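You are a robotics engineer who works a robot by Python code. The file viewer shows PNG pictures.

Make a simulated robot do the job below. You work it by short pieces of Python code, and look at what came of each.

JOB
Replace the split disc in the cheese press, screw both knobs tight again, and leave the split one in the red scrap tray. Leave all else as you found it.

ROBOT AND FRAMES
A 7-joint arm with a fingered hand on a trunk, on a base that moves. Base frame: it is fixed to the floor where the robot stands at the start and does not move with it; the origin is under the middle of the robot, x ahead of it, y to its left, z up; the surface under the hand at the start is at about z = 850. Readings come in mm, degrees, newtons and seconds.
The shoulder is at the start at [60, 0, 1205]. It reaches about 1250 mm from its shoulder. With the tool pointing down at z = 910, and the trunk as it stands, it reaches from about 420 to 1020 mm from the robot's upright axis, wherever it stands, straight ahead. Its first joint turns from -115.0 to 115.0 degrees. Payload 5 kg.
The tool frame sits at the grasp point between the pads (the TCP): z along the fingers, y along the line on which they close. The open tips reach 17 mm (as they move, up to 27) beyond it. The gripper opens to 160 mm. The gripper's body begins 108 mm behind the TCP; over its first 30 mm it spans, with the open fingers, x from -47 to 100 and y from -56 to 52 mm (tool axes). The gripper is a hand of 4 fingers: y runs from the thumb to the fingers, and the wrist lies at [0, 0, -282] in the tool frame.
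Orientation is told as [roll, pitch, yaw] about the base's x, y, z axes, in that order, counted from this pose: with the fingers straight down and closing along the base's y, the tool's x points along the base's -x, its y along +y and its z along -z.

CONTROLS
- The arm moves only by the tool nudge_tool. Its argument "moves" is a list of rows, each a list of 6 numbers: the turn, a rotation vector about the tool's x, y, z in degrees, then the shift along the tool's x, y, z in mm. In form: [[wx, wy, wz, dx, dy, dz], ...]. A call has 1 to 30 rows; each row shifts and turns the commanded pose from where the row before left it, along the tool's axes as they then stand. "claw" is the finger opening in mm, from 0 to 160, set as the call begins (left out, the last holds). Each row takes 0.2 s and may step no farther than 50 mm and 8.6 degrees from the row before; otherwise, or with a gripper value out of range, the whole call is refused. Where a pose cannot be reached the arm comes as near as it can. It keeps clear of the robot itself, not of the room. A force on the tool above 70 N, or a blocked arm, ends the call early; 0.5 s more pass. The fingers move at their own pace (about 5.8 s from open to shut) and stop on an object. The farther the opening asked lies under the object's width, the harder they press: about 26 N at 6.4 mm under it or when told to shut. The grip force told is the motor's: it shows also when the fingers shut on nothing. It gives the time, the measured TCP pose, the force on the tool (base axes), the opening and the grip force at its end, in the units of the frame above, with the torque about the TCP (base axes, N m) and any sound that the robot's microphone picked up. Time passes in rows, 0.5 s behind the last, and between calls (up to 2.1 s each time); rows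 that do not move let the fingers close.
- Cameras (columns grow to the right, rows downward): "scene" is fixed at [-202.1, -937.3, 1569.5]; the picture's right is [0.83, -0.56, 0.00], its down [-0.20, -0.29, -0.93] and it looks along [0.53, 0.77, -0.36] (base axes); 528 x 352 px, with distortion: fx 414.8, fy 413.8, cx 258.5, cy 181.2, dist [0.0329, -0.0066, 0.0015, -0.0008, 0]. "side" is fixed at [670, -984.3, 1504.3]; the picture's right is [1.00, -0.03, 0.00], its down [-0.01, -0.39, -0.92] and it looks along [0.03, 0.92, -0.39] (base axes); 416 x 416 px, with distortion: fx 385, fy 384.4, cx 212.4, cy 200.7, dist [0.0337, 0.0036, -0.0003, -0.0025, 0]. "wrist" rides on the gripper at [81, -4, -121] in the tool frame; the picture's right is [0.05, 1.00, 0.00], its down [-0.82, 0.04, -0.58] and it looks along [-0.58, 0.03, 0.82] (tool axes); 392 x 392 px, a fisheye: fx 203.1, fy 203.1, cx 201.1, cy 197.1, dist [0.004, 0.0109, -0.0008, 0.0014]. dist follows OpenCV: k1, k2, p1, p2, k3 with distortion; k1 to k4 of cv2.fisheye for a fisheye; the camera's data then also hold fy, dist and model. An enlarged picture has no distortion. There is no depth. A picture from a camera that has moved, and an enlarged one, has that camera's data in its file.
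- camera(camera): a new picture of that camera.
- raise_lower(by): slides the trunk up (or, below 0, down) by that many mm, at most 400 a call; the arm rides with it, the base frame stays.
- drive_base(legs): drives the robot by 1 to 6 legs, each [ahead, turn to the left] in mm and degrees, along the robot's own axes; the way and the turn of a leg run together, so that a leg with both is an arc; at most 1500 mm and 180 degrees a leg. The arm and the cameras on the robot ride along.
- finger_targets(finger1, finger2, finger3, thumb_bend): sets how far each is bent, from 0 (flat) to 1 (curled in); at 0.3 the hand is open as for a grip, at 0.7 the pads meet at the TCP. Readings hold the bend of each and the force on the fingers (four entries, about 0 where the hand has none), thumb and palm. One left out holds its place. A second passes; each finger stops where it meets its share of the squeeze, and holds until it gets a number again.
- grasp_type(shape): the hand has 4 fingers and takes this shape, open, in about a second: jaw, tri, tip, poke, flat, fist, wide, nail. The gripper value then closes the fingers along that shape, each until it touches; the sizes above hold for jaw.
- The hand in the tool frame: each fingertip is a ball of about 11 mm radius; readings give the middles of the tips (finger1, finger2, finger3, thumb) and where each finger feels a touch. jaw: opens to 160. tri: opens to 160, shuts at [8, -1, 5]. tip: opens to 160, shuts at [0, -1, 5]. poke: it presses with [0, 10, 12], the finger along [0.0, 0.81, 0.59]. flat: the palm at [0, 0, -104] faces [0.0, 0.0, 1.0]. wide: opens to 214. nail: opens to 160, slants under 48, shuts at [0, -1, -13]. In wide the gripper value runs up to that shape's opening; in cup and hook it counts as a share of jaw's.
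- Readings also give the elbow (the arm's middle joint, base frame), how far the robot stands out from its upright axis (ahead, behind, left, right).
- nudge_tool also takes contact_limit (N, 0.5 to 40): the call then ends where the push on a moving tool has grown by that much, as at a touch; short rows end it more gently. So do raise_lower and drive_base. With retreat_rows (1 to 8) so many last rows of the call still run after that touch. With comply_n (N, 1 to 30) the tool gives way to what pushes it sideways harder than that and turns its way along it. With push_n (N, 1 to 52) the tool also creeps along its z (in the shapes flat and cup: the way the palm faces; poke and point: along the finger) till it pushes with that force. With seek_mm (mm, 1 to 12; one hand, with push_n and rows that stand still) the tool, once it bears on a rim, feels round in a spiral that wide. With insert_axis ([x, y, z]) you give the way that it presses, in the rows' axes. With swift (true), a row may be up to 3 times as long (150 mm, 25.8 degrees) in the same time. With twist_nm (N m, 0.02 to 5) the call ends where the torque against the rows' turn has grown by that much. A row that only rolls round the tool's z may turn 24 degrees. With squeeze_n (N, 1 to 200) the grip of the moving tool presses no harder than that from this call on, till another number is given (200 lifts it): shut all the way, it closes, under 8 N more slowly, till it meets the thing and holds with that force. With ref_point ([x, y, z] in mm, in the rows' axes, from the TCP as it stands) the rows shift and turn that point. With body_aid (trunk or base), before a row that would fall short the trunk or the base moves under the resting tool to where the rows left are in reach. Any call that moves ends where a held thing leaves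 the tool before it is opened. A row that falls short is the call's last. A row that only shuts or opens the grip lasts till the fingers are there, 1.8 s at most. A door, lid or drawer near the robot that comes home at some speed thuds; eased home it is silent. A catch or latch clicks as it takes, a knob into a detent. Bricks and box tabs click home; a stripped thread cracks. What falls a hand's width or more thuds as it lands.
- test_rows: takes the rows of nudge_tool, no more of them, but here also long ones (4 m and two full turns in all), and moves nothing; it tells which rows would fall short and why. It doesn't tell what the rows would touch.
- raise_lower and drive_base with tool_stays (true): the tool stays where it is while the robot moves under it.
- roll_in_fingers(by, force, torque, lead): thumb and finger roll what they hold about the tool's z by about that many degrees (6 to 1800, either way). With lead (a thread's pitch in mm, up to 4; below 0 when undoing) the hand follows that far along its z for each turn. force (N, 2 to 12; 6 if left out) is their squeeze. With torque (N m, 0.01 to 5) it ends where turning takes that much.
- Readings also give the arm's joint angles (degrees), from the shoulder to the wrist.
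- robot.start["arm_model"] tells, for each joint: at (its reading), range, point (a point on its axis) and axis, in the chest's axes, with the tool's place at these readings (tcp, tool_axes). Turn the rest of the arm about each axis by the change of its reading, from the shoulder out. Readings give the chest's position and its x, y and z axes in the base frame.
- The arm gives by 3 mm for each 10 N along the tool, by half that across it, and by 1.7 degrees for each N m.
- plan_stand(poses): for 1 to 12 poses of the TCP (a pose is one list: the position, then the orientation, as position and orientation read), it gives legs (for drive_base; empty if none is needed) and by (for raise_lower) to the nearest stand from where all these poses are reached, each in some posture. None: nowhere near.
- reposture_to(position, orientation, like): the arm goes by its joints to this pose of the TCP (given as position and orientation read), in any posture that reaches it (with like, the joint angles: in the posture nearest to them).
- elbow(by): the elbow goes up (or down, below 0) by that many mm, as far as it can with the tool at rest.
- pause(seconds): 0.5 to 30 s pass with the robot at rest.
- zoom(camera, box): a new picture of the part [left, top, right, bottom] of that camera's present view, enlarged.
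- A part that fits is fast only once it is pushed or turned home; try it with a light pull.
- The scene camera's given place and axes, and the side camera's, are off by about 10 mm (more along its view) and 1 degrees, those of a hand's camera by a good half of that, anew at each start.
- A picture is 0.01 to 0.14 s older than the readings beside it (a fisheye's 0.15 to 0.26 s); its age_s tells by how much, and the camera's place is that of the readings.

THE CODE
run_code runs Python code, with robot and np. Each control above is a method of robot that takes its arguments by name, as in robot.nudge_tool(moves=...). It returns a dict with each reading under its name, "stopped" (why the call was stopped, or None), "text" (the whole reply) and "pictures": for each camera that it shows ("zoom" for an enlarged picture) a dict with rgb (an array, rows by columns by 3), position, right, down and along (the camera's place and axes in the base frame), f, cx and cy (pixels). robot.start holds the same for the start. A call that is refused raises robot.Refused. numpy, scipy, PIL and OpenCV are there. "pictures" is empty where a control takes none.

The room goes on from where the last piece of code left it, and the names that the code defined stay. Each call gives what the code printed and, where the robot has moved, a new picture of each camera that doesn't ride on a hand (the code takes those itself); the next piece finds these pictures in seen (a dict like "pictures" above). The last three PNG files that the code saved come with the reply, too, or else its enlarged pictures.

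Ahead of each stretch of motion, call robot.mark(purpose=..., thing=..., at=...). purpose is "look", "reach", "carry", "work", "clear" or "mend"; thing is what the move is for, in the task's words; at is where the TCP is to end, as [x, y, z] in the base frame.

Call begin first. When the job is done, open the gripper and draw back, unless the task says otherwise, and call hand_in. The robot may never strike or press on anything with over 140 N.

Request:
begin()

```text
The code runs in /workdir/runs/start0.
time: 0.0
position: [637.3, 26.4, 1242.7]
orientation: [-0.1, 0.0, 0.0]
contact_force: [0.5, -0.6, 1.3]
wrist_torque: [0.02, 0.0, -0.02]
finger_gap: 160.2
grip_force: 0.1
shape: jaw
bend: [0.3, 0.3, 0.3, 0.3]
finger forces: [0.0, 0.0, 0.1, 0.0, 0.0, 0.1]
fingertips: [[30.1, 90.3, 7.5], [-0.1, 88.9, 7.7], [-29.4, 89.7, 6.6], [0.1, -91.5, 4.0]]
joint angles: [9.2, 12.1, 13.7, 103.9, -3.2, 64.4, -84.4]
elbow: [203.9, -15.0, 1683.9]
trunk travel left (down, up): [-560.0, 430.0]
robot x, y, heading: [0.7, 0.8, 0.1]
stands out: [690.0, 310.0, 350.0, 350.0]
chest position: [0.8, -0.2, 1204.5]
chest axes: [[1.0, 0.0, -0.0001], [0.0, 1.0, -0.0001], [0.0001, 0.0001, 1.0]]
at 0 s; pictures: scene, side
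```

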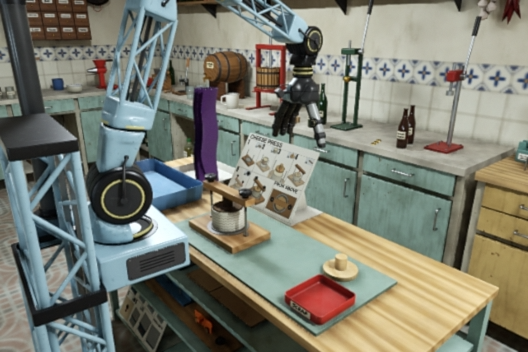

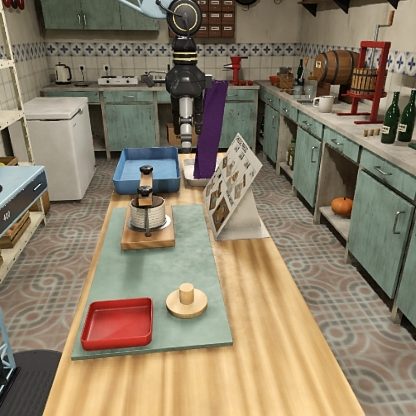

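```python
from PIL import Image
import cv2
def save(p,name):
    Image.fromarray(p['rgb']).save(name)
def zoom(cam,box,name):
    r=robot.zoom(camera=cam,box=box)
    p=r['pictures']['zoom']; save(p,name); return p
z1=zoom('scene',[220,125,325,230],'z1.png')
z2=zoom('scene',[180,165,280,265],'z2.png')
z3=zoom('side',[105,160,195,250],'z3.png')
print({k:(v if k!='rgb' else v.shape) for k,v in z1.items()})
print(robot.start.keys()); print(robot.start['arm_model'])
```

```text
{'position': array([-202.1, -937.3, 1569.5]), 'right': array([ 0.8266, -0.5628,  0.    ]), 'down': array([-0.2002, -0.2941, -0.9346]), 'along': array([ 0.526 ,  0.7725, -0.3557]), 'f': 1396.8, 'cx': 216.8, 'cy': 189.6, 'age_s': 0.025, 'rgb': (354, 528, 3)}
dict_keys(['stopped', 'text', 'time', 'position', 'orientation', 'contact_force', 'wrist_torque', 'finger_gap', 'grip_force', 'shape', 'bend', 'finger forces', 'fingertips', 'joint angles', 'elbow', 'trunk travel left (down, up)', 'robot x, y, heading', 'stands out', 'chest position', 'chest axes', 'pictures', 'arm_model'])
{'at': [9.19, 12.09, 13.67, 103.86, -3.22, 64.4, -84.41], 'range': [[-112.0, 112.0], [-18.0, 155.0], [-147.0, 147.0], [2.0, 147.0], [-164.0, 164.0], [-115.0, 115.0], [-172.0, 172.0]], 'point': [[59.9, -0.1, -99.9], [59.9, -0.1, 0.1], [90.9, -5.1, 146.5], [205.3, -13.3, 479.4], [356.4, -1.0, 454.7], [637.7, 26.3, 319.4], [637.7, 26.3, 249.4]], 'axis': [[0.0001, 0.0001, -1.0], [0.1597, 0.9872, 0.0001], [0.2067, -0.0335, 0.9778], [-0.0729, 0.9961, 0.0496], [0.8977, 0.0872, -0.4318], [-0.0972, 0.9953, -0.0011], [0.0005, -0.0011, -1.0]], 'slides': [False, False, False, False, False, False, False], 'tcp': [637.8, 26.0, 37.6], 'tool_axes': [[-1.0, 0.0001, -0.0005], [0.0001, 1.0, -0.0011], [0.0005, -0.0011, -1.0]]}
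at 0 s; pictures: z1.png, z2.png, z3.png
```

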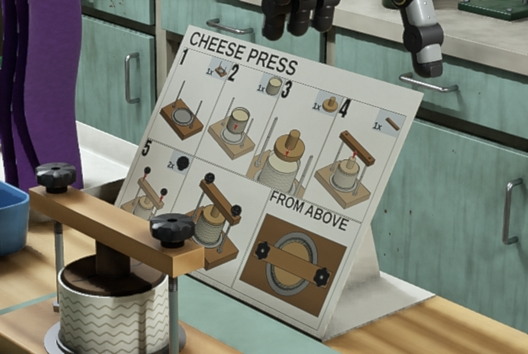

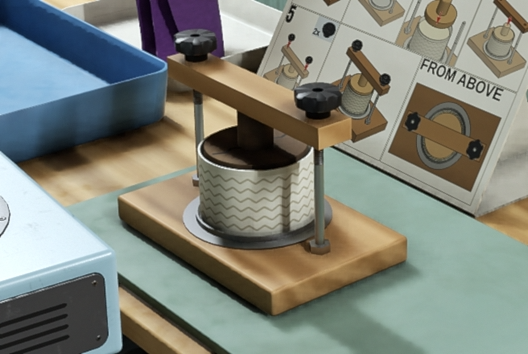

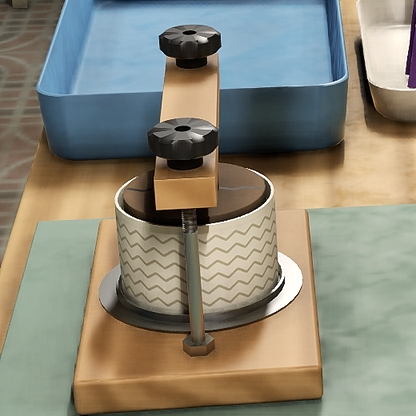

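```python
z4=zoom('scene',[235,130,323,189],'z1.png')
z5=zoom('scene',[220,165,308,224],'z2.png')
z6=zoom('side',[70,240,220,390],'z3.png')
```

```text
at 0 s; pictures: z1.png, z2.png, z3.png
```

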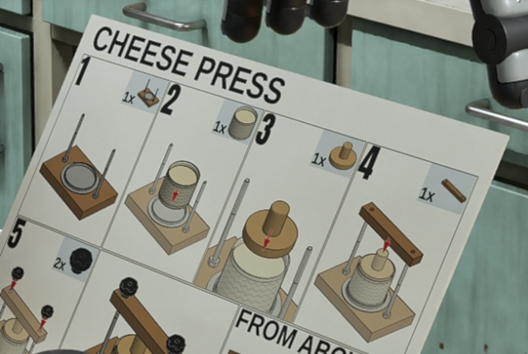

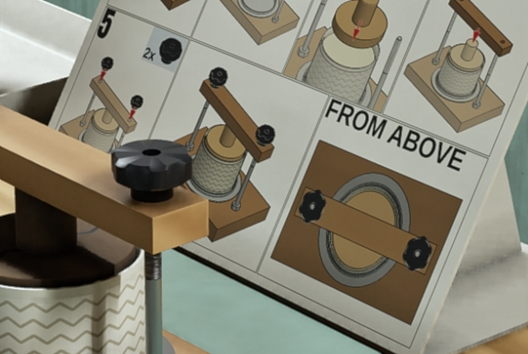

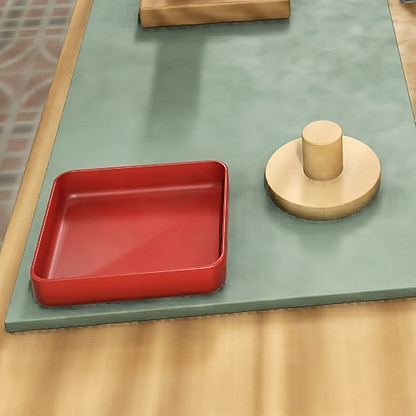

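```python
r=robot.camera(camera='wrist'); w0=r['pictures']['wrist']; print({k:(v if k!='rgb' else v.shape) for k,v in w0.items()})
Image.fromarray(w0['rgb']).resize((784,784),Image.LANCZOS).save('z1.png')
zA=zoom('scene',[187,168,275,227],'z2.png')
zB=zoom('side',[113,160,183,230],'z3.png')
for z in (zA,zB): print({k:(v if k!='rgb' else v.shape) for k,v in z.items()})
for k,z in robot.start['pictures'].items(): print({k:(v if k!='rgb' else v.shape) for k,v in z.items()})
```

```text
{'position': array([ 555.4,   21.1, 1363.5]), 'right': array([-0.0534,  0.9986, -0.001 ]), 'down': array([0.8153, 0.0442, 0.5773]), 'along': array([ 0.5765,  0.0301, -0.8165]), 'f': 203.1, 'cx': 201.1, 'cy': 197.1, 'fy': 203.1, 'dist': array([ 0.004 ,  0.0109, -0.0008,  0.0014]), 'model': 'fisheye', 'age_s': 0.25, 'rgb': (392, 392, 3)}
{'position': array([-202.1, -937.3, 1569.5]), 'right': array([ 0.8266, -0.5628,  0.    ]), 'down': array([-0.2002, -0.2941, -0.9346]), 'along': array([ 0.526 ,  0.7725, -0.3557]), 'f': 2484.7, 'cx': 428.2, 'cy': 79.2, 'age_s': 0.025, 'rgb': (354, 528, 3)}
{'position': array([ 670. , -984.3, 1504.3]), 'right': array([ 0.9994, -0.0348,  0.    ]), 'down': array([-0.0137, -0.3938, -0.9191]), 'along': array([ 0.0319,  0.9186, -0.394 ]), 'f': 2287.9, 'cx': 589.3, 'cy': 241.7, 'age_s': 0.041, 'rgb': (416, 416, 3)}
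{'position': array([-202.1, -937.3, 1569.5]), 'right': array([ 0.8266, -0.5628,  0.    ]), 'down': array([-0.2002, -0.2941, -0.9346]), 'along': array([ 0.526 ,  0.7725, -0.3557]), 'f': 414.8, 'cx': 258.5, 'cy': 181.2, 'fy': 413.8, 'dist': array([ 0.0329, -0.0066,  0.0015, -0.0008,  0.    ]), 'model': 'radial', 'age_s': 0.025, 'rgb': (352, 528, 3)}
{'position': array([ 555.4,   21.1, 1363.5]), 'right': array([-0.0534,  0.9986, -0.001 ]), 'down': array([0.8153, 0.0442, 0.5773]), 'along': array([ 0.5765,  0.0301, -0.8165]), 'f': 203.1, 'cx': 201.1, 'cy': 197.1, 'fy': 203.1, 'dist': array([ 0.004 ,  0.0109, -0.0008,  0.0014]), 'model': 'fisheye', 'age_s': 0.25, 'rgb': (392, 392, 3)}
{'position': array([ 670. , -984.3, 1504.3]), 'right': array([ 0.9994, -0.0348,  0.    ]), 'down': array([-0.0137, -0.3938, -0.9191]), 'along': array([ 0.0319,  0.9186, -0.394 ]), 'f': 385.0, 'cx': 212.4, 'cy': 200.7, 'fy': 384.4, 'dist': array([ 0.0337,  0.0036, -0.0003, -0.0025,  0.    ]), 'model': 'radial', 'age_s': 0.041, 'rgb': (416, 416, 3)}
at 0 s; pictures: z1.png, z2.png, z3.png
```

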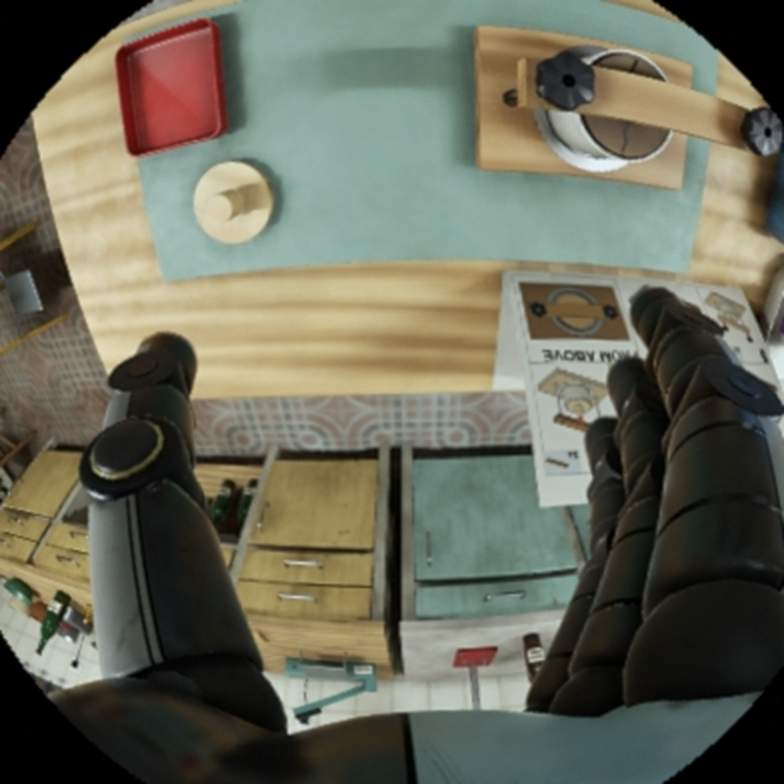

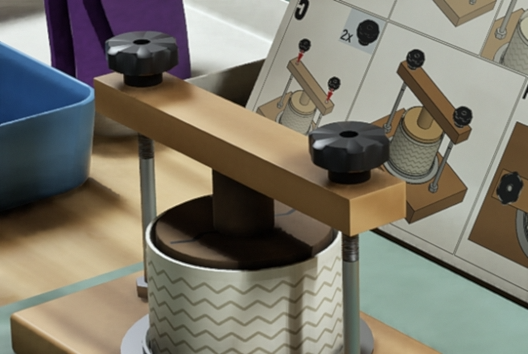

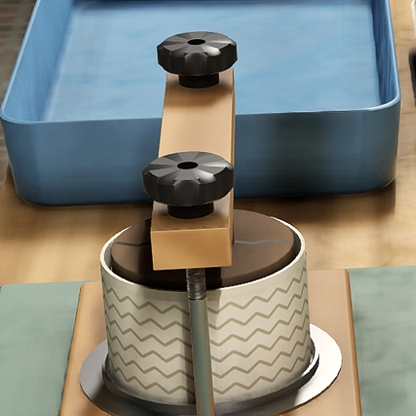

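```python
wA=zoom('wrist',[232,0,392,110],'z1.png')
wB=zoom('wrist',[45,0,165,145],'z2.png')
zC=zoom('scene',[275,240,405,335],'z3.png')
for z in (wA,wB,zC): print({k:(v if k!='rgb' else v.shape) for k,v in z.items()})
def up(p,name,s=2):
    im=Image.fromarray(p['rgb']); im.resize((im.width*s,im.height*s),Image.BICUBIC).save(name)
up(wA,'z1.png');up(wB,'z2.png');up(zC,'z3.png')
```

```text
{'position': array([ 555.4,   21.1, 1363.5]), 'right': array([-0.0534,  0.9986, -0.001 ]), 'down': array([0.8153, 0.0442, 0.5773]), 'along': array([ 0.5765,  0.0301, -0.8165]), 'f': 197.8, 'cx': -32.6, 'cy': 424.1, 'age_s': 0.25, 'rgb': (392, 392, 3)}
{'position': array([ 555.4,   21.1, 1363.5]), 'right': array([-0.0534,  0.9986, -0.001 ]), 'down': array([0.8153, 0.0442, 0.5773]), 'along': array([ 0.5765,  0.0301, -0.8165]), 'f': 199.9, 'cx': 428.5, 'cy': 428.5, 'age_s': 0.25, 'rgb': (392, 392, 3)}
{'position': array([-202.1, -937.3, 1569.5]), 'right': array([ 0.8266, -0.5628,  0.    ]), 'down': array([-0.2002, -0.2941, -0.9346]), 'along': array([ 0.526 ,  0.7725, -0.3557]), 'f': 1550.8, 'cx': -39.5, 'cy': -218.9, 'age_s': 0.025, 'rgb': (354, 528, 3)}
at 0 s; pictures: z1.png, z2.png, z3.png
```

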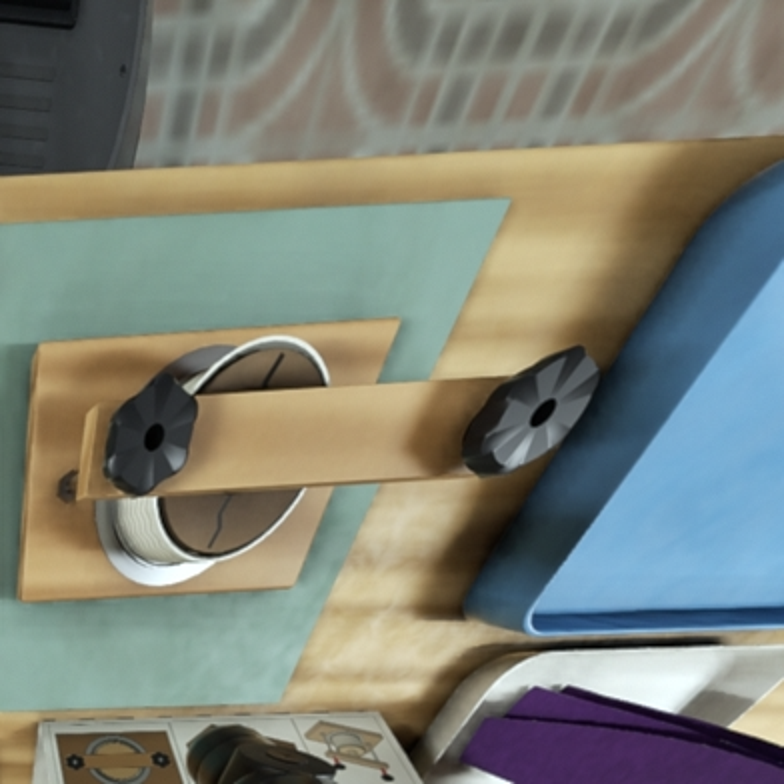

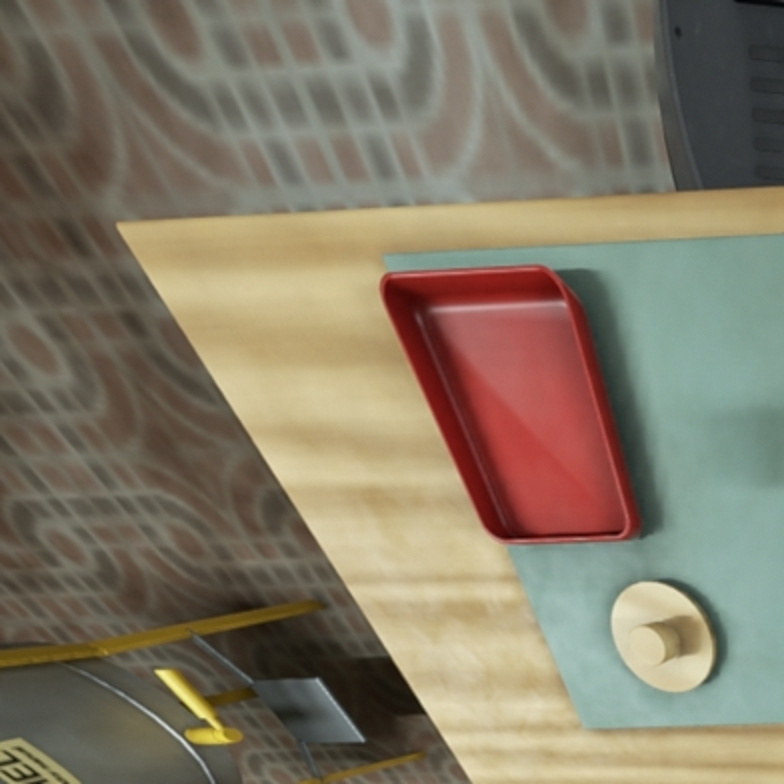

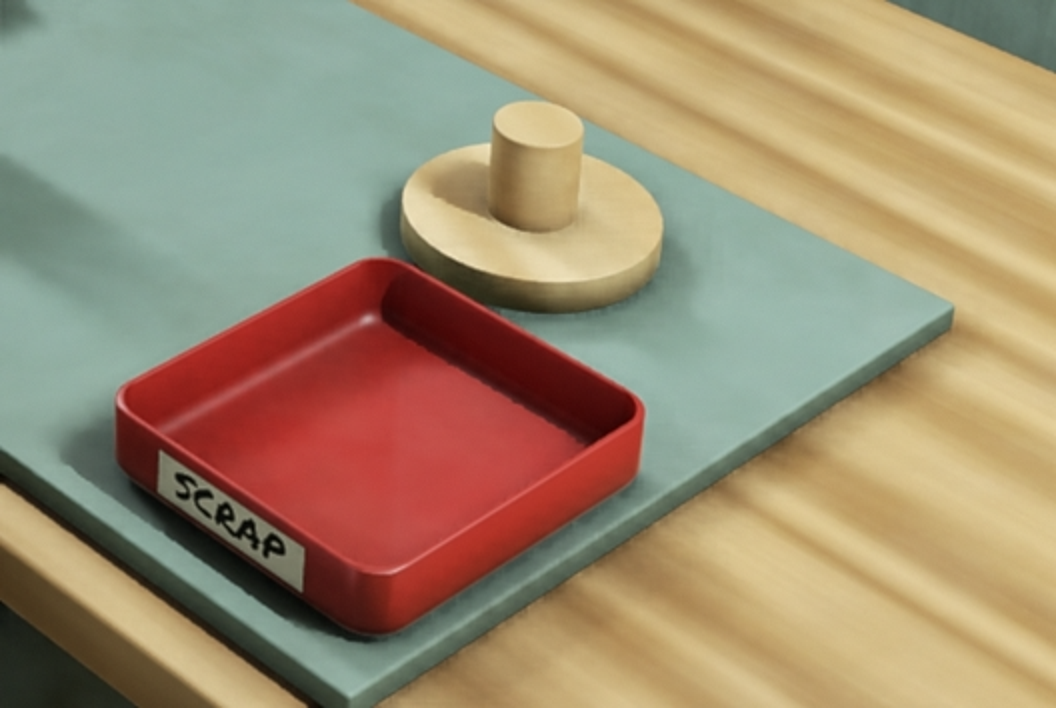

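```python
zD=zoom('side',[105,190,195,280],'z1.png')
zE=zoom('side',[160,270,245,355],'z2.png')
up(zD,'z1.png');up(zE,'z2.png');up(z2,'z3.png')
```

```text
at 0 s; pictures: z1.png, z2.png, z3.png
```

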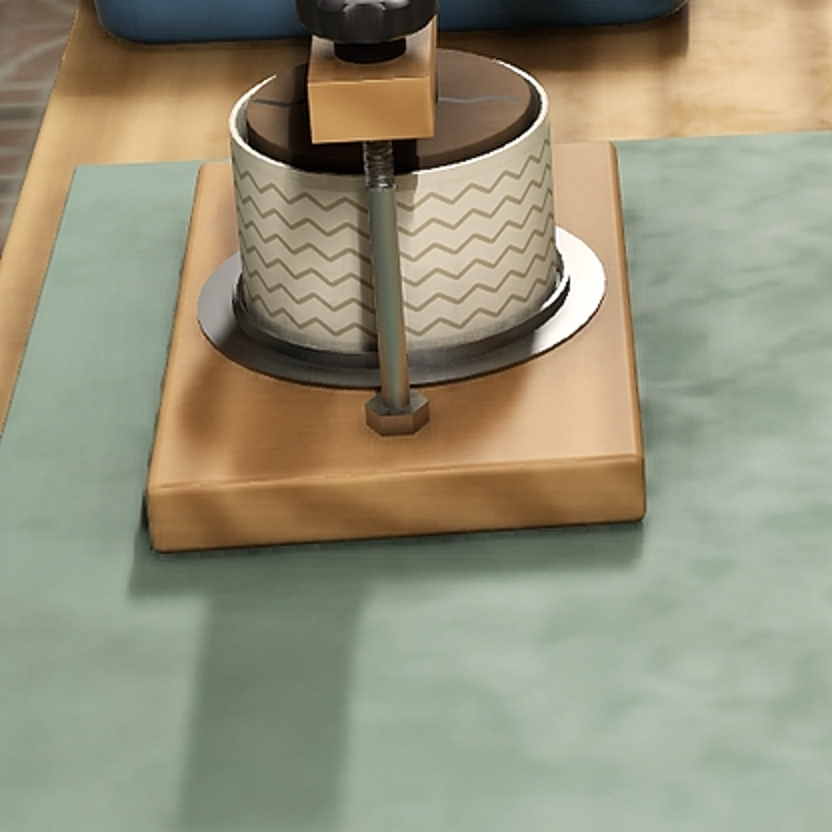

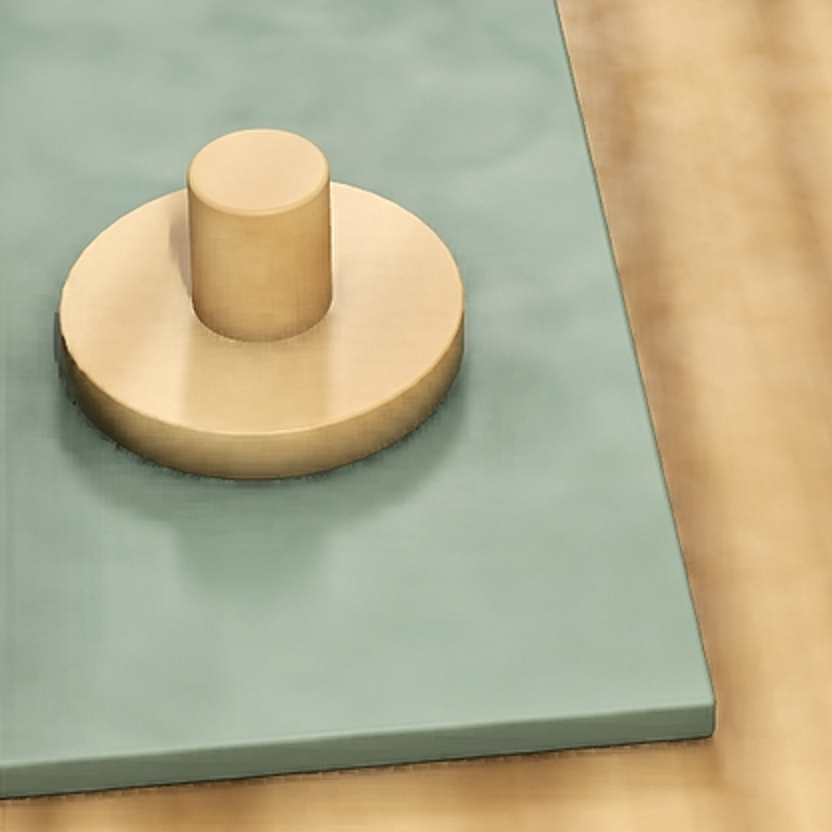

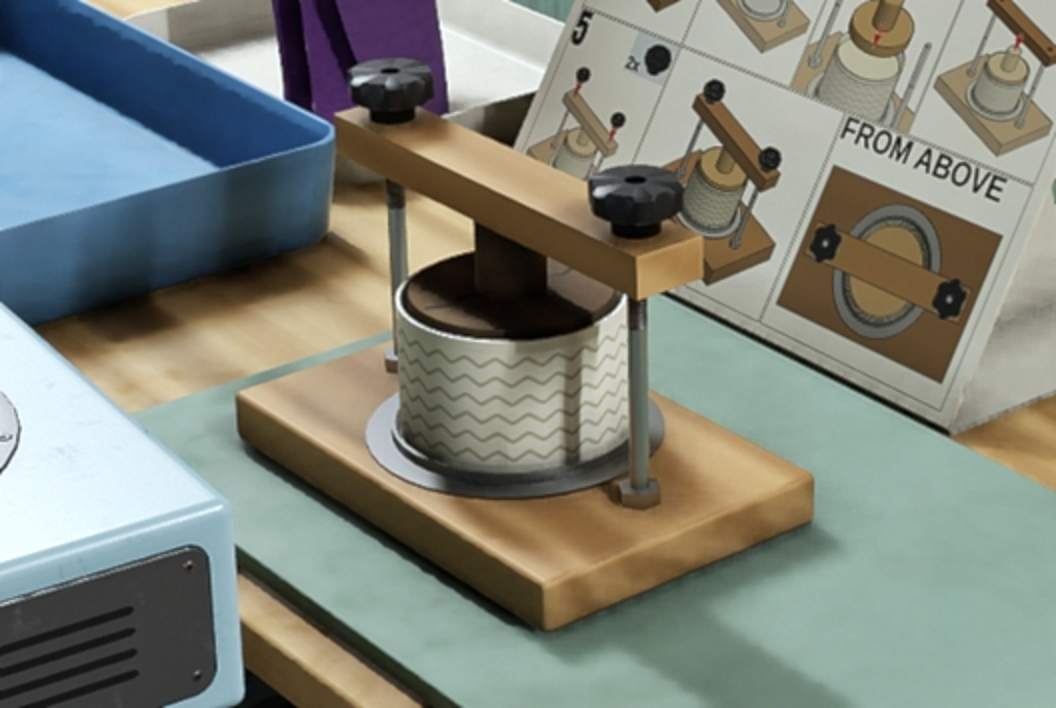

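```python
wC=zoom('wrist',[245,15,310,80],'z3.png')
up(zA,'z1.png');up(zB,'z2.png');up(wC,'z3.png')
```

```text
at 0 s; pictures: z1.png, z2.png, z3.png
```

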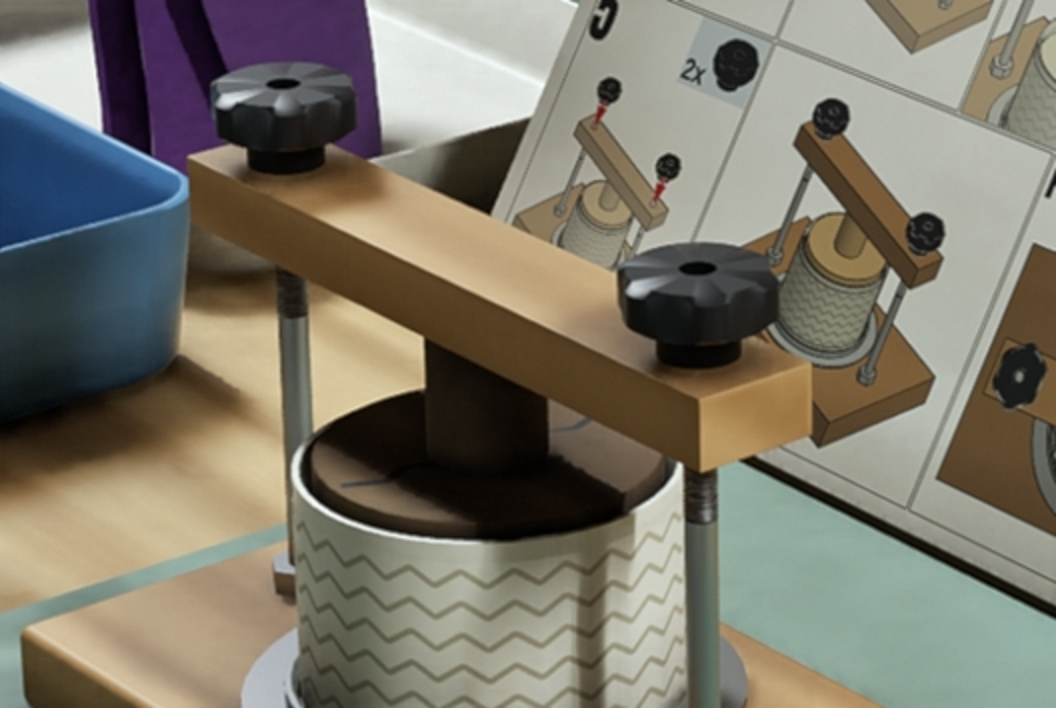

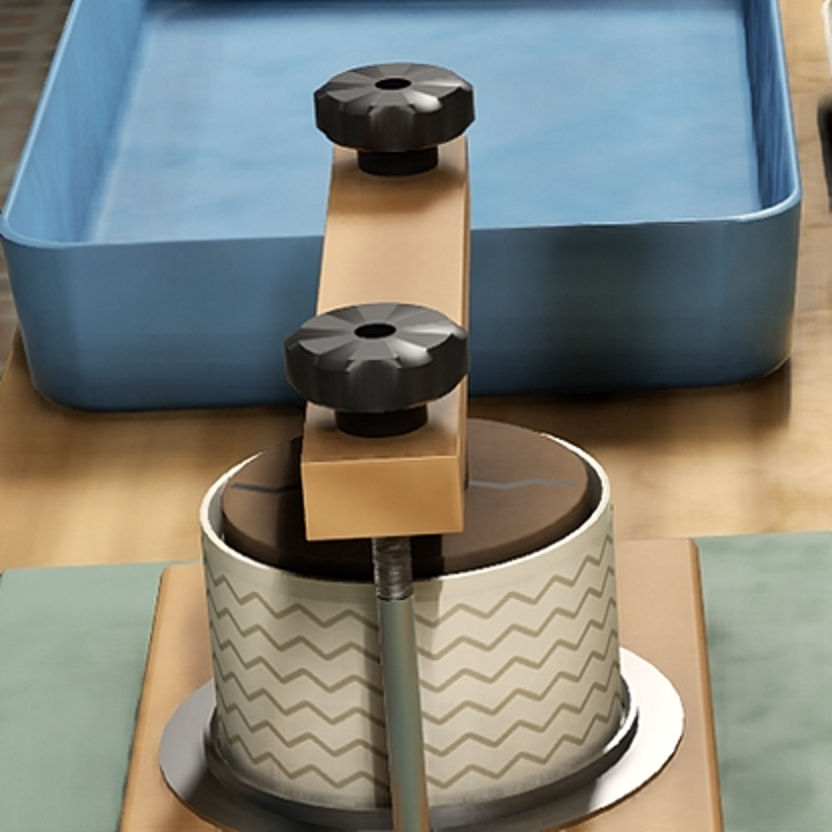

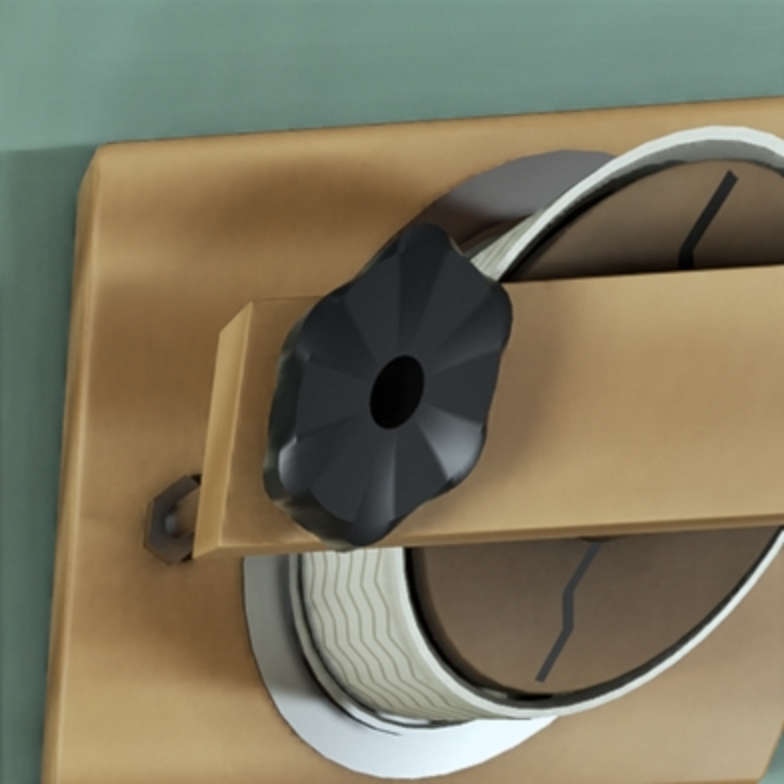

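```python
from scipy.spatial.transform import Rotation as Rot
from scipy.optimize import least_squares
np.set_printoptions(precision=2,suppress=True,linewidth=150)
R0=np.diag([-1.,1,-1])
def Rtool(o): return Rot.from_euler('xyz',o,degrees=True).as_matrix()@R0
for p in (z1,z2,z4,z5,zA,zC): p['cam']='scene'
for p in (z3,z6,zB,zD,zE): p['cam']='side'
for p in (wA,wB,wC,w0): p['cam']='wrist'
def zoom(cam,box,name=None,s=2):
    r=robot.zoom(camera=cam,box=[int(round(b)) for b in box]); p=r['pictures']['zoom']; p['cam']=cam
    if name: up(p,name,s)
    return p
CORR={c:np.zeros(6) for c in ('scene','side','wrist')}
def campose(p,corr=None):
    c=(corr or CORR)[p['cam']]
    R=np.array([p['right'],p['down'],p['along']],float).T
    U,_,V=np.linalg.svd(R); R=U@V
    return np.array(p['position'])+R@c[:3], R@Rot.from_rotvec(np.radians(c[3:])).as_matrix()
def proj(p,X,corr=None):
    t,R=campose(p,corr); v=(np.atleast_2d(X)-t)@R
    if p.get('model')=='fisheye':
        rr=np.hypot(v[:,0],v[:,1]); th=np.arctan2(rr,v[:,2]); k=p['dist']
        td=th*(1+k[0]*th**2+k[1]*th**4+k[2]*th**6+k[3]*th**8); xy=v[:,:2]*(td/rr)[:,None]
    else: xy=v[:,:2]/v[:,2:]
    return (xy*p['f']+[p['cx'],p['cy']]).squeeze()
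def ray(p,uv,s=2):
    t,R=campose(p); u=(np.array(uv,float)+.5)/s-.5
    d=R@np.array([(u[0]-p['cx'])/p['f'],(u[1]-p['cy'])/p['f'],1]); return t,d/np.linalg.norm(d)
def onz(p,uv,z,s=2):
    t,d=ray(p,uv,s); return t+d*(z-t[2])/d[2]
def tri(*obs):
    A=np.zeros((3,3));b=np.zeros(3)
    for p,uv in obs:
        t,d=ray(p,uv); M=np.eye(3)-np.outer(d,d);A+=M;b+=M@t
    X=np.linalg.solve(A,b)
    return X,[round(float(np.linalg.norm(np.cross(X-ray(p,uv)[0],ray(p,uv)[1]))),2) for p,uv in obs]
OBS={
'kN':[(zA,(698,268)),(zB,(376,330.5)),(wC,(397,392))],
'kF':[(zA,(283,83)),(zB,(393,84)),(wA,(543,412))],
'barNL':[(zA,(700,400)),(zB,(302,462)),(wC,(252,302))],
'barNR':[(zA,(811,363)),(zB,(461,455)),(wC,(219,547))],
'barNLb':[(zA,(700,473)),(zB,(306,541)),(wC,(221,330))],
'barNRb':[(zA,(811,435)),(zB,(463,533)),(wC,(194,558))],
'baseNL':[(z2,(545,586)),(zD,(148,488)),(wC,(100,146))],
'baseNR':[(z2,(814,476)),(zD,(644,457)),(wA,(24,598))],
'baseFL':[(z2,(236,395)),(zD,(201,163)),(wA,(400,319))],
'baseFR':[(zD,(613,142)),(wA,(295,585))],
'stem':[(zC,(538,124)),(zE,(259,171)),(wB,(647,644))],
'matNL':[(zC,(351,697)),(z6,(10,646)),(wB,(384,255))],
'matNR':[(zC,(953,304)),(zE,(714,700)),(wB,(584,728))],
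'matFL':[(zD,(76,167)),(wA,(512,198))],
}
def bundle(OBS,extra=None,verbose=True):
    names=list(OBS); cams=list(CORR)
    x0=np.concatenate([CORR[c] for c in cams]+[tri(*OBS[n])[0] for n in names])
    def unpack(x): return {c:x[6*i:6*i+6] for i,c in enumerate(cams)},{n:x[18+3*i:21+3*i] for i,n in enumerate(names)}
    def res(x):
        c,P=unpack(x); r=[]
        for n in names:
            for p,uv in OBS[n]: r+=list((proj(p,P[n],c)-((np.array(uv)+.5)/2-.5))/0.6)
        for k in cams:
            s=np.array([6,6,10,.6,.6,.6]) if k!='wrist' else np.array([3.5,3.5,5,.35,.35,.35])
            r+=list(c[k]/s)
        r+=[(P['kN'][2]-P['kF'][2])/.5]
        for a,b in (('baseNL','baseNR'),('baseNL','baseFL'),('baseNL','baseFR'),('matNL','matNR'),('matNL','matFL')): r.append((P[a][2]-P[b][2])/.4)
        if extra: r+=extra(c,P)
        return np.array(r)
    s=least_squares(res,x0); c,P=unpack(s.x)
    if verbose:
        print('cost',s.cost,len(s.fun)); 
        for k in c: print(k,c[k])
        for n in names: print(n,P[n],[np.round(proj(p,P[n],c)-((np.array(uv)+.5)/2-.5),1).tolist() for p,uv in OBS[n]])
    return c,P
for n in OBS: print(n,*tri(*OBS[n]))
c,P=bundle(OBS); CORR.update(c)
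```

```text
kN [ 489.66  144.44 1056.32] [10.24, 12.66, 6.68]
kF [ 468.82  354.51 1052.79] [9.16, 14.71, 7.0]
barNL [ 472.2   116.62 1030.98] [10.43, 12.41, 6.47]
barNR [ 512.56  121.05 1030.49] [10.82, 12.65, 6.93]
barNLb [ 471.65  116.38 1009.  ] [10.18, 12.08, 6.39]
barNRb [ 512.1   121.   1008.53] [10.51, 12.19, 6.71]
baseNL [408.03 100.25 886.73] [9.99, 12.16, 5.99]
baseNR [576.65 119.04 885.32] [10.23, 13.4, 6.72]
baseFL [379.85 375.44 882.4 ] [10.6, 15.55, 6.83]
baseFR [555.06 366.84 907.24] [5.61, 5.61]
stem [ 624.14 -178.61  917.5 ] [9.1, 9.77, 6.03]
matNL [ 381.8  -337.38  860.74] [5.84, 6.63, 4.38]
matNR [ 731.78 -306.51  861.12] [8.79, 9.16, 6.13]
matFL [328.65 403.97 884.04] [1.6, 1.6]
cost 16.760447765398077 104
scene [ 2.18  1.3  -4.25  0.41  0.53  0.33]
side [-3.88  0.63  4.64 -0.43 -0.1  -0.11]
wrist [ 0.41  1.25  0.18 -0.32  0.12 -0.18]
kN [ 493.26  136.39 1059.57] [[-0.2, 0.1], [0.0, -0.3], [-0.2, 0.0]]
kF [ 472.57  337.57 1059.74] [[-0.3, 0.4], [-0.2, -0.6], [-0.4, 0.3]]
barNL [ 476.05  109.49 1033.63] [[0.0, -0.3], [0.3, 0.3], [0.0, -0.2]]
barNR [ 516.03  113.71 1033.35] [[0.5, -0.1], [-0.4, 0.2], [0.3, 0.1]]
barNLb [ 475.52  109.33 1011.68] [[-0.1, 0.3], [0.4, -0.2], [-0.1, -0.2]]
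barNRb [ 515.65  113.77 1011.4 ] [[0.1, 0.2], [0.5, -0.2], [-0.0, -0.4]]
baseNL [412.53  93.97 889.04] [[-0.1, -0.1], [0.3, 0.8], [0.3, -0.1]]
baseNR [580.81 111.88 888.83] [[-0.2, -0.5], [-0.7, 0.0], [-0.6, 1.6]]
baseFL [385.2  362.09 889.07] [[0.1, -0.6], [0.3, 0.8], [0.3, -0.4]]
baseFR [552.78 380.71 888.91] [[-0.4, -0.4], [-0.3, 0.7]]
stem [ 627.94 -183.92  918.13] [[0.2, 0.0], [-0.3, -0.0], [0.3, 0.6]]
matNL [ 385.73 -342.48  861.45] [[-0.1, -0.1], [-0.1, -0.1], [-0.3, 0.4]]
matNR [ 735.14 -311.43  861.52] [[0.1, 0.1], [-0.0, -0.0], [0.4, -0.2]]
matFL [318.9  421.68 861.45] [[-0.1, -0.0], [0.0, 0.1]]
at 0 s; pictures: none, as the robot has not moved
```

```python
def rectify(p,c,z,half=40,sc=8):
    n=int(2*half*sc); g=(np.arange(n)+.5)/sc-half
    # picture: up = +x, left = +y
    Xg=c[0]-g[:,None]*np.ones((1,n)); Yg=c[1]-g[None,:]*np.ones((n,1))
    uv=proj(p,np.c_[Xg.ravel(),Yg.ravel(),np.full(n*n,z)]).astype(np.float32)
    return cv2.remap(p['rgb'],uv[:,0].reshape(n,n),uv[:,1].reshape(n,n),cv2.INTER_CUBIC)
wD=zoom('wrist',[350,40,392,90])
def gam(a,g=.55): return (255*(a/255.)**g).astype(np.uint8)
Image.fromarray(gam(np.hstack([rectify(wC,P['kN'],1057,32),rectify(wD,P['kF'],1057,32)]))).save('z1.png')
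t1=zoom('side',[135,180,160,215]); t2=zoom('scene',[233,185,258,215])
Image.fromarray(gam(t1['rgb'],.7)).resize((832,832),Image.BICUBIC).save('z2.png'); up(t2,'z3.png')
print(t1['f'],t2['f'])
S=P['stem']
print('stem dia',np.linalg.norm(onz(zE,(188,175),S[2])-onz(zE,(330,169),S[2])))
def zat(p,uv,xy):
    t,d=ray(p,uv); s=np.dot(np.array(xy)-t[:2],d[:2])/np.dot(d[:2],d[:2]); return t+s*d
print('disc top centre',zat(zE,(262,303),S[:2]),zat(zC,(532,213),S[:2]))
for z in (876,878): print([onz(zE,uv,z) for uv in ((60,313),(463,295),(262,432))])
print('tray',[onz(zC,uv,890) for uv in ((116,398),(380,257),(646,405),(372,573))],[onz(z6,uv,890) for uv in ((64,556),(115,343),(450,323),(450,526))])
```

```text
4575.8 4881.1
stem dia 36.10336639295304
disc top centre [ 627.77 -183.93  876.7 ] [ 628.07 -184.07  876.5 ]
[array([ 575.65, -185.47,  876.  ]), array([ 679.93, -181.4 ,  876.  ]), array([ 629.15, -233.06,  876.  ])]
[array([ 575.94, -188.01,  878.  ]), array([ 679.89, -183.95,  878.  ]), array([ 629.26, -235.45,  878.  ])]
tray [array([ 398.67, -200.16,  890.  ]), array([ 540.32, -187.24,  890.  ]), array([ 553.49, -313.83,  890.  ]), array([ 408.48, -325.99,  890.  ])] [array([ 405.71, -325.6 ,  890.  ]), array([ 392.56, -195.52,  890.  ]), array([ 539.84, -185.99,  890.  ]), array([ 554.11, -313.96,  890.  ])]
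at 0 s; pictures: z1.png, z2.png, z3.png
```

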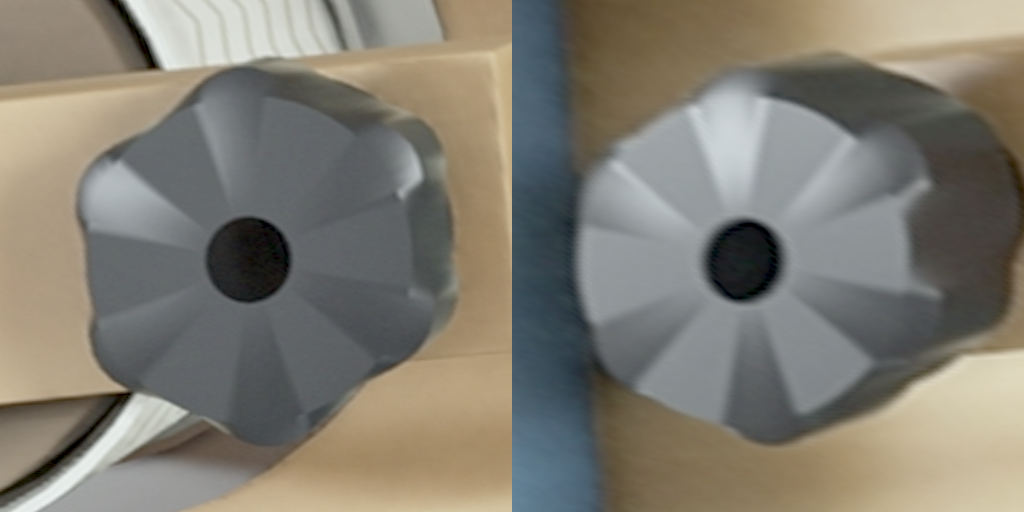

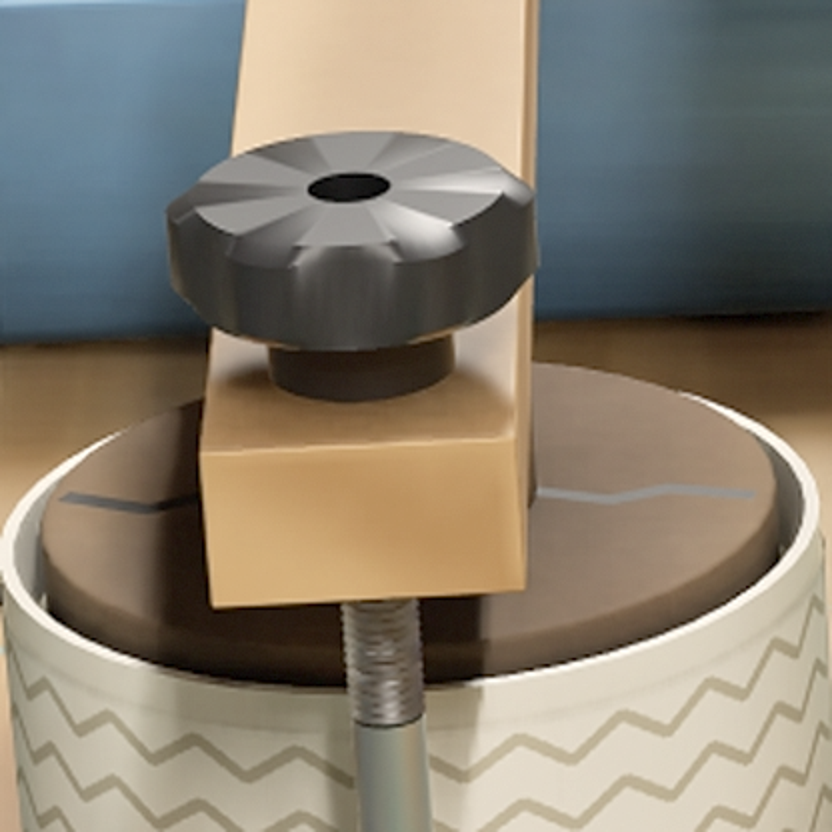

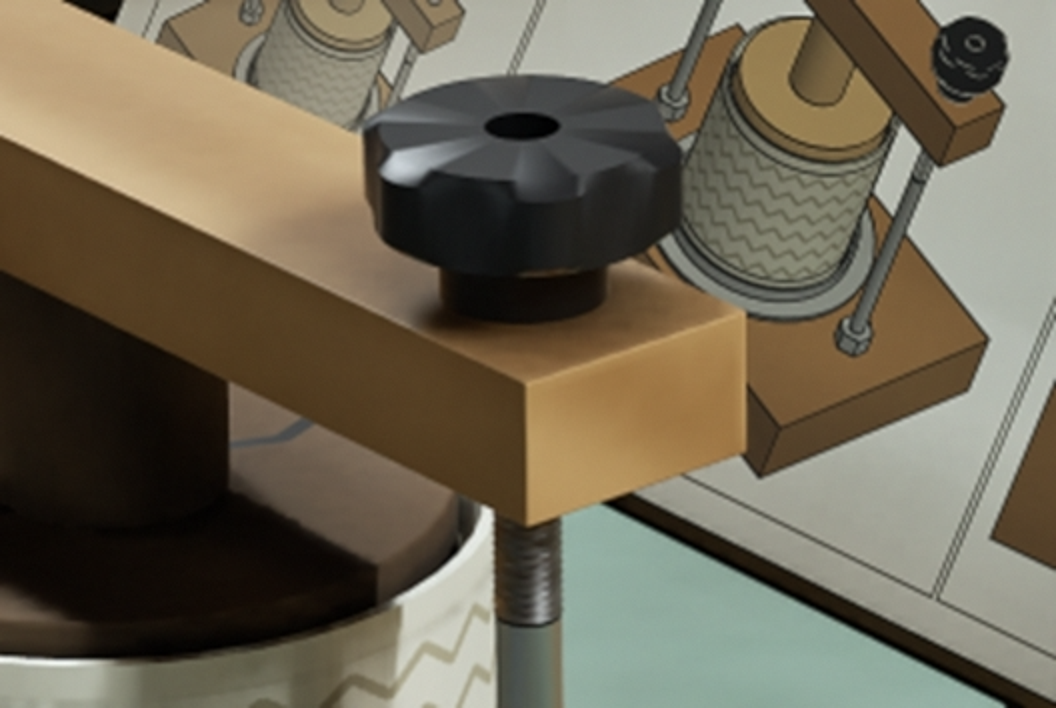

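```python
from scipy.spatial.transform import Slerp
ST=dict(robot.start)
KEYS=['time','position','orientation','contact_force','wrist_torque','finger_gap','grip_force','finger forces','fingertips','joint angles']
def upd(r,show=True,full=False):
    ST.update({k:v for k,v in r.items() if k!='pictures'})
    if full: print(r['text'])
    elif show:
        print('stopped:',r.get('stopped'),'|',' '.join(f"{k}={np.round(r[k],2).tolist()}" for k in KEYS if k in r))
        ex=[k for k in r if k not in robot.start and k!='pictures']
        if ex: print('   extra:',{k:r[k] for k in ex})
    return r
def pose(): return np.array(ST['position'],float),Rtool(ST['orientation'])
def rows_from(poses,start=None):
    p,R=start or pose(); rows=[]
    for q,Q in poses:
        rows.append(list(np.degrees(Rot.from_matrix(R.T@Q).as_rotvec()))+list(R.T@(q-p))); p,R=q,Q
    return [[round(float(v),3) for v in r] for r in rows]
def path(wps,ori=None,step=40,rstep=7,blend=40,turn=(0,1),start=None,acc=10):
    p0,Ra=start or pose(); Rb=Ra if ori is None else Rtool(ori)
    W=[p0]+[np.array(w,float) for w in wps]; pts=[W[0]]
    for i in range(1,len(W)-1):
        a,b,c_=W[i-1],W[i],W[i+1]; la,lc=np.linalg.norm(a-b),np.linalg.norm(c_-b)
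        bl=blend[i-1] if isinstance(blend,(list,tuple)) else blend
        A=b+(a-b)/la*min(bl,la*(1 if i==1 else .5)); C=b+(c_-b)/lc*min(bl,lc*(1 if i==len(W)-2 else .5))
        pts+=[(1-t)**2*A+2*t*(1-t)*b+t*t*C for t in np.linspace(0,1,16)]
    pts.append(W[-1]); pts=np.array(pts); s=np.r_[0,np.cumsum(np.linalg.norm(np.diff(pts,axis=0),axis=1)+1e-9)]; L=s[-1]
    rv=Rot.from_matrix(Ra.T@Rb).as_rotvec(); ang=np.degrees(np.linalg.norm(rv))
    for n in range(1,200):
        k=np.arange(n); v=np.minimum(np.minimum((k+1)*acc,(n-k)*acc),step).astype(float)
        if v.sum()<L: continue
        u=np.cumsum(v)/v.sum(); w=np.clip((u-turn[0])/(turn[1]-turn[0]),0,1)
        if np.max(np.diff(np.r_[0,w]))*ang<=rstep: break
    return [(np.array([np.interp(a*L,s,pts[:,j]) for j in range(3)]),Ra@Rot.from_rotvec(rv*b).as_matrix()) for a,b in zip(u,w)]
def go(wps,ori=None,step=40,rstep=7,blend=40,turn=(0,1),acc=10,hold=0,show=True,**kw):
    rows=rows_from(path(wps,ori,step,rstep,blend,turn,acc=acc))+[[0]*6]*hold
    assert len(rows)<=30,len(rows)
    return upd(robot.nudge_tool(moves=rows,**kw),show)
YAW=np.degrees(np.arctan2(P['kN'][0]-P['kF'][0],P['kF'][1]-P['kN'][1])); print('yaw',YAW)
tgt=[P['kN'][0],P['kN'][1]+1,1100]
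rows=rows_from(path([[tgt[0],tgt[1],1160],tgt],[0,0,YAW],blend=60,step=25,acc=5))
print(len(rows),robot.test_rows(moves=rows)['text'])
robot.mark(purpose='reach',thing='near knob',at=[float(tgt[0]),float(tgt[1]),1058.])
upd(robot.grasp_type(shape='tip'),full=True)
r=go([[tgt[0],tgt[1],1160],tgt],[0,0,YAW],blend=60,step=25,acc=5,claw=66)
print(r['text'], r['pictures'].keys())
```

```text
yaw 5.871152481832267
14 every row is in reach
fingertips at the last pose, as now bent (base frame): [[455.0, 224.0, 1093.0], [485.0, 227.0, 1093.0], [515.0, 230.0, 1093.0], [504.0, 46.0, 1096.0]]
time: 0.9
position: [637.3, 26.4, 1242.7]
orientation: [-0.1, 0.0, 0.0]
contact_force: [-0.1, 0.8, 0.3]
wrist_torque: [-0.01, 0.02, -0.01]
finger_gap: 160.2
grip_force: 0.2
shape: tip
bend: [0.03, 0.3, 0.03, 0.25]
finger forces: [0.1, 0.0, 0.0, 0.0, 0.0, 0.0]
fingertips: [[30.3, 122.3, -12.4], [-0.1, 88.9, 7.7], [-29.9, 122.3, -12.5], [0.3, -93.3, 3.8]]
joint angles: [9.2, 12.1, 13.7, 103.9, -3.2, 64.4, -84.4]
elbow: [203.9, -15.0, 1683.9]
trunk travel left (down, up): [-560.0, 430.0]
robot x, y, heading: [0.7, 0.8, 0.1]
stands out: [690.0, 310.0, 350.0, 350.0]
chest position: [0.8, -0.2, 1204.5]
chest axes: [[1.0, 0.0, -0.0001], [0.0, 1.0, -0.0001], [0.0001, 0.0001, 1.0]]
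stopped: None | time=4.1 position=[494.1, 137.3, 1101.6] orientation=[0.2, -0.3, 5.9] contact_force=[-0.7, -0.1, 0.5] wrist_torque=[0.01, 0.01, 0.0] finger_gap=66.4 grip_force=0.0 finger forces=[0.1, 0.0, 0.1, 0.0, 0.1, 0.0] fingertips=[[30.2, 123.9, -15.2], [-0.3, 43.2, 6.6], [-30.3, 124.1, -15.1], [0.3, -46.3, 4.3]] joint angles=[0.8, 8.5, 19.6, 129.6, -4.0, 42.3, -74.4]
   extra: {"joints allow a turn about the tool's z of": [250.0, -100.0]}
time: 4.1
position: [494.1, 137.3, 1101.6]
orientation: [0.2, -0.3, 5.9]
contact_force: [-0.7, -0.1, 0.5]
wrist_torque: [0.01, 0.01, 0.0]
finger_gap: 66.4
grip_force: 0.0
shape: tip
bend: [0.01, 0.54, 0.01, 0.54]
finger forces: [0.1, 0.0, 0.1, 0.0, 0.1, 0.0]
fingertips: [[30.2, 123.9, -15.2], [-0.3, 43.2, 6.6], [-30.3, 124.1, -15.1], [0.3, -46.3, 4.3]]
joint angles: [0.8, 8.5, 19.6, 129.6, -4.0, 42.3, -74.4]
elbow: [171.3, 14.1, 1691.8]
joints allow a turn about the tool's z of: [250.0, -100.0]
trunk travel left (down, up): [-560.0, 430.0]
robot x, y, heading: [0.7, 0.8, 0.1]
stands out: [560.0, 310.0, 350.0, 350.0]
chest position: [0.6, -0.2, 1204.5]
chest axes: [[1.0, 0.0, 0.0001], [0.0, 1.0, -0.0001], [-0.0001, 0.0001, 1.0]] dict_keys([])
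at 4 s; pictures: scene, side
```

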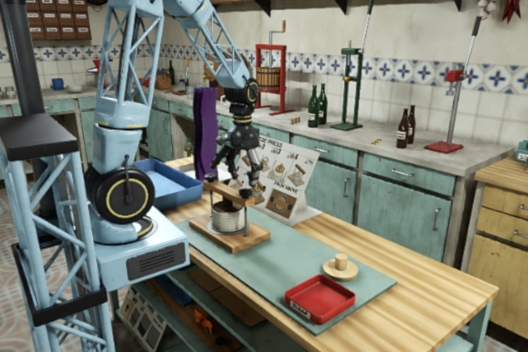

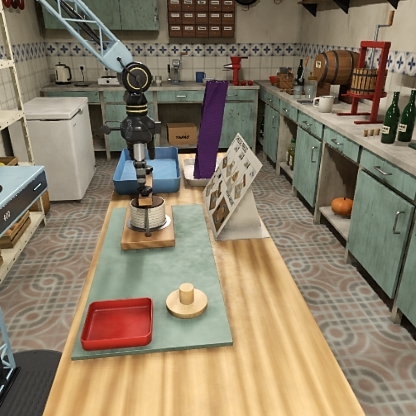

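```python
from PIL import ImageDraw
def tips():
    p,R=pose(); return p+np.array(ST['fingertips'])@R.T
def zoom_at(cam,X,half,name=None,s=2):
    if cam=='wrist':
        r=robot.camera(camera='wrist'); b=r['pictures']['wrist']; 
    else: b=dict(robot.start['pictures'][cam])
    b['cam']=cam; u=proj(b,X); H,W=b['rgb'].shape[:2]; hx=half*W/H
    l=np.clip(u[0]-hx,0,W-2*hx); t=np.clip(u[1]-half,0,H-2*half)
    return zoom(cam,[l,t,l+2*hx,t+2*half],name,s)
def circ(c,r,n=48): a=np.linspace(0,2*np.pi,n); return np.array(c)+r*np.c_[np.cos(a),np.sin(a),0*a]
def show(p,name,balls=(),curves=(),g=.7,s=2):
    im=Image.fromarray(gam(p['rgb'],g)); im=im.resize((im.width*s,im.height*s),Image.BICUBIC); d=ImageDraw.Draw(im)
    t,R=campose(p)
    cs=[(np.atleast_2d(c_),'red') for c_ in curves]
    for b in balls:
        v=(b-t)/np.linalg.norm(b-t); e1=np.cross(v,[.3,.5,.8]); e1/=np.linalg.norm(e1); e2=np.cross(v,e1); a=np.linspace(0,2*np.pi,30)
        cs.append((np.vstack([b+11*(np.outer(np.cos(a),e1)+np.outer(np.sin(a),e2)),b]),'lime'))
    for c_,col in cs:
        for u in (np.atleast_2d(proj(p,c_))+.5)*s-.5: d.ellipse([u[0]-1,u[1]-1,u[0]+1,u[1]+1],fill=col)
    im.save(name)
r=upd(robot.camera(camera='wrist'))
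a1=zoom_at('scene',[493,136,1075],28); a2=zoom_at('side',[493,136,1075],32); a3=zoom('wrist',[90,30,320,260])
for p,n in ((a1,'z1.png'),(a2,'z2.png'),(a3,'z3.png')): show(p,n,tips(),[circ(P['kN'],5.2,16),P['barNL'],P['barNR'],P['baseNL'],P['baseNR']])
```

```text
stopped: None | 
   extra: {'taken': ''}
at 4 s; pictures: z1.png, z2.png, z3.png
```

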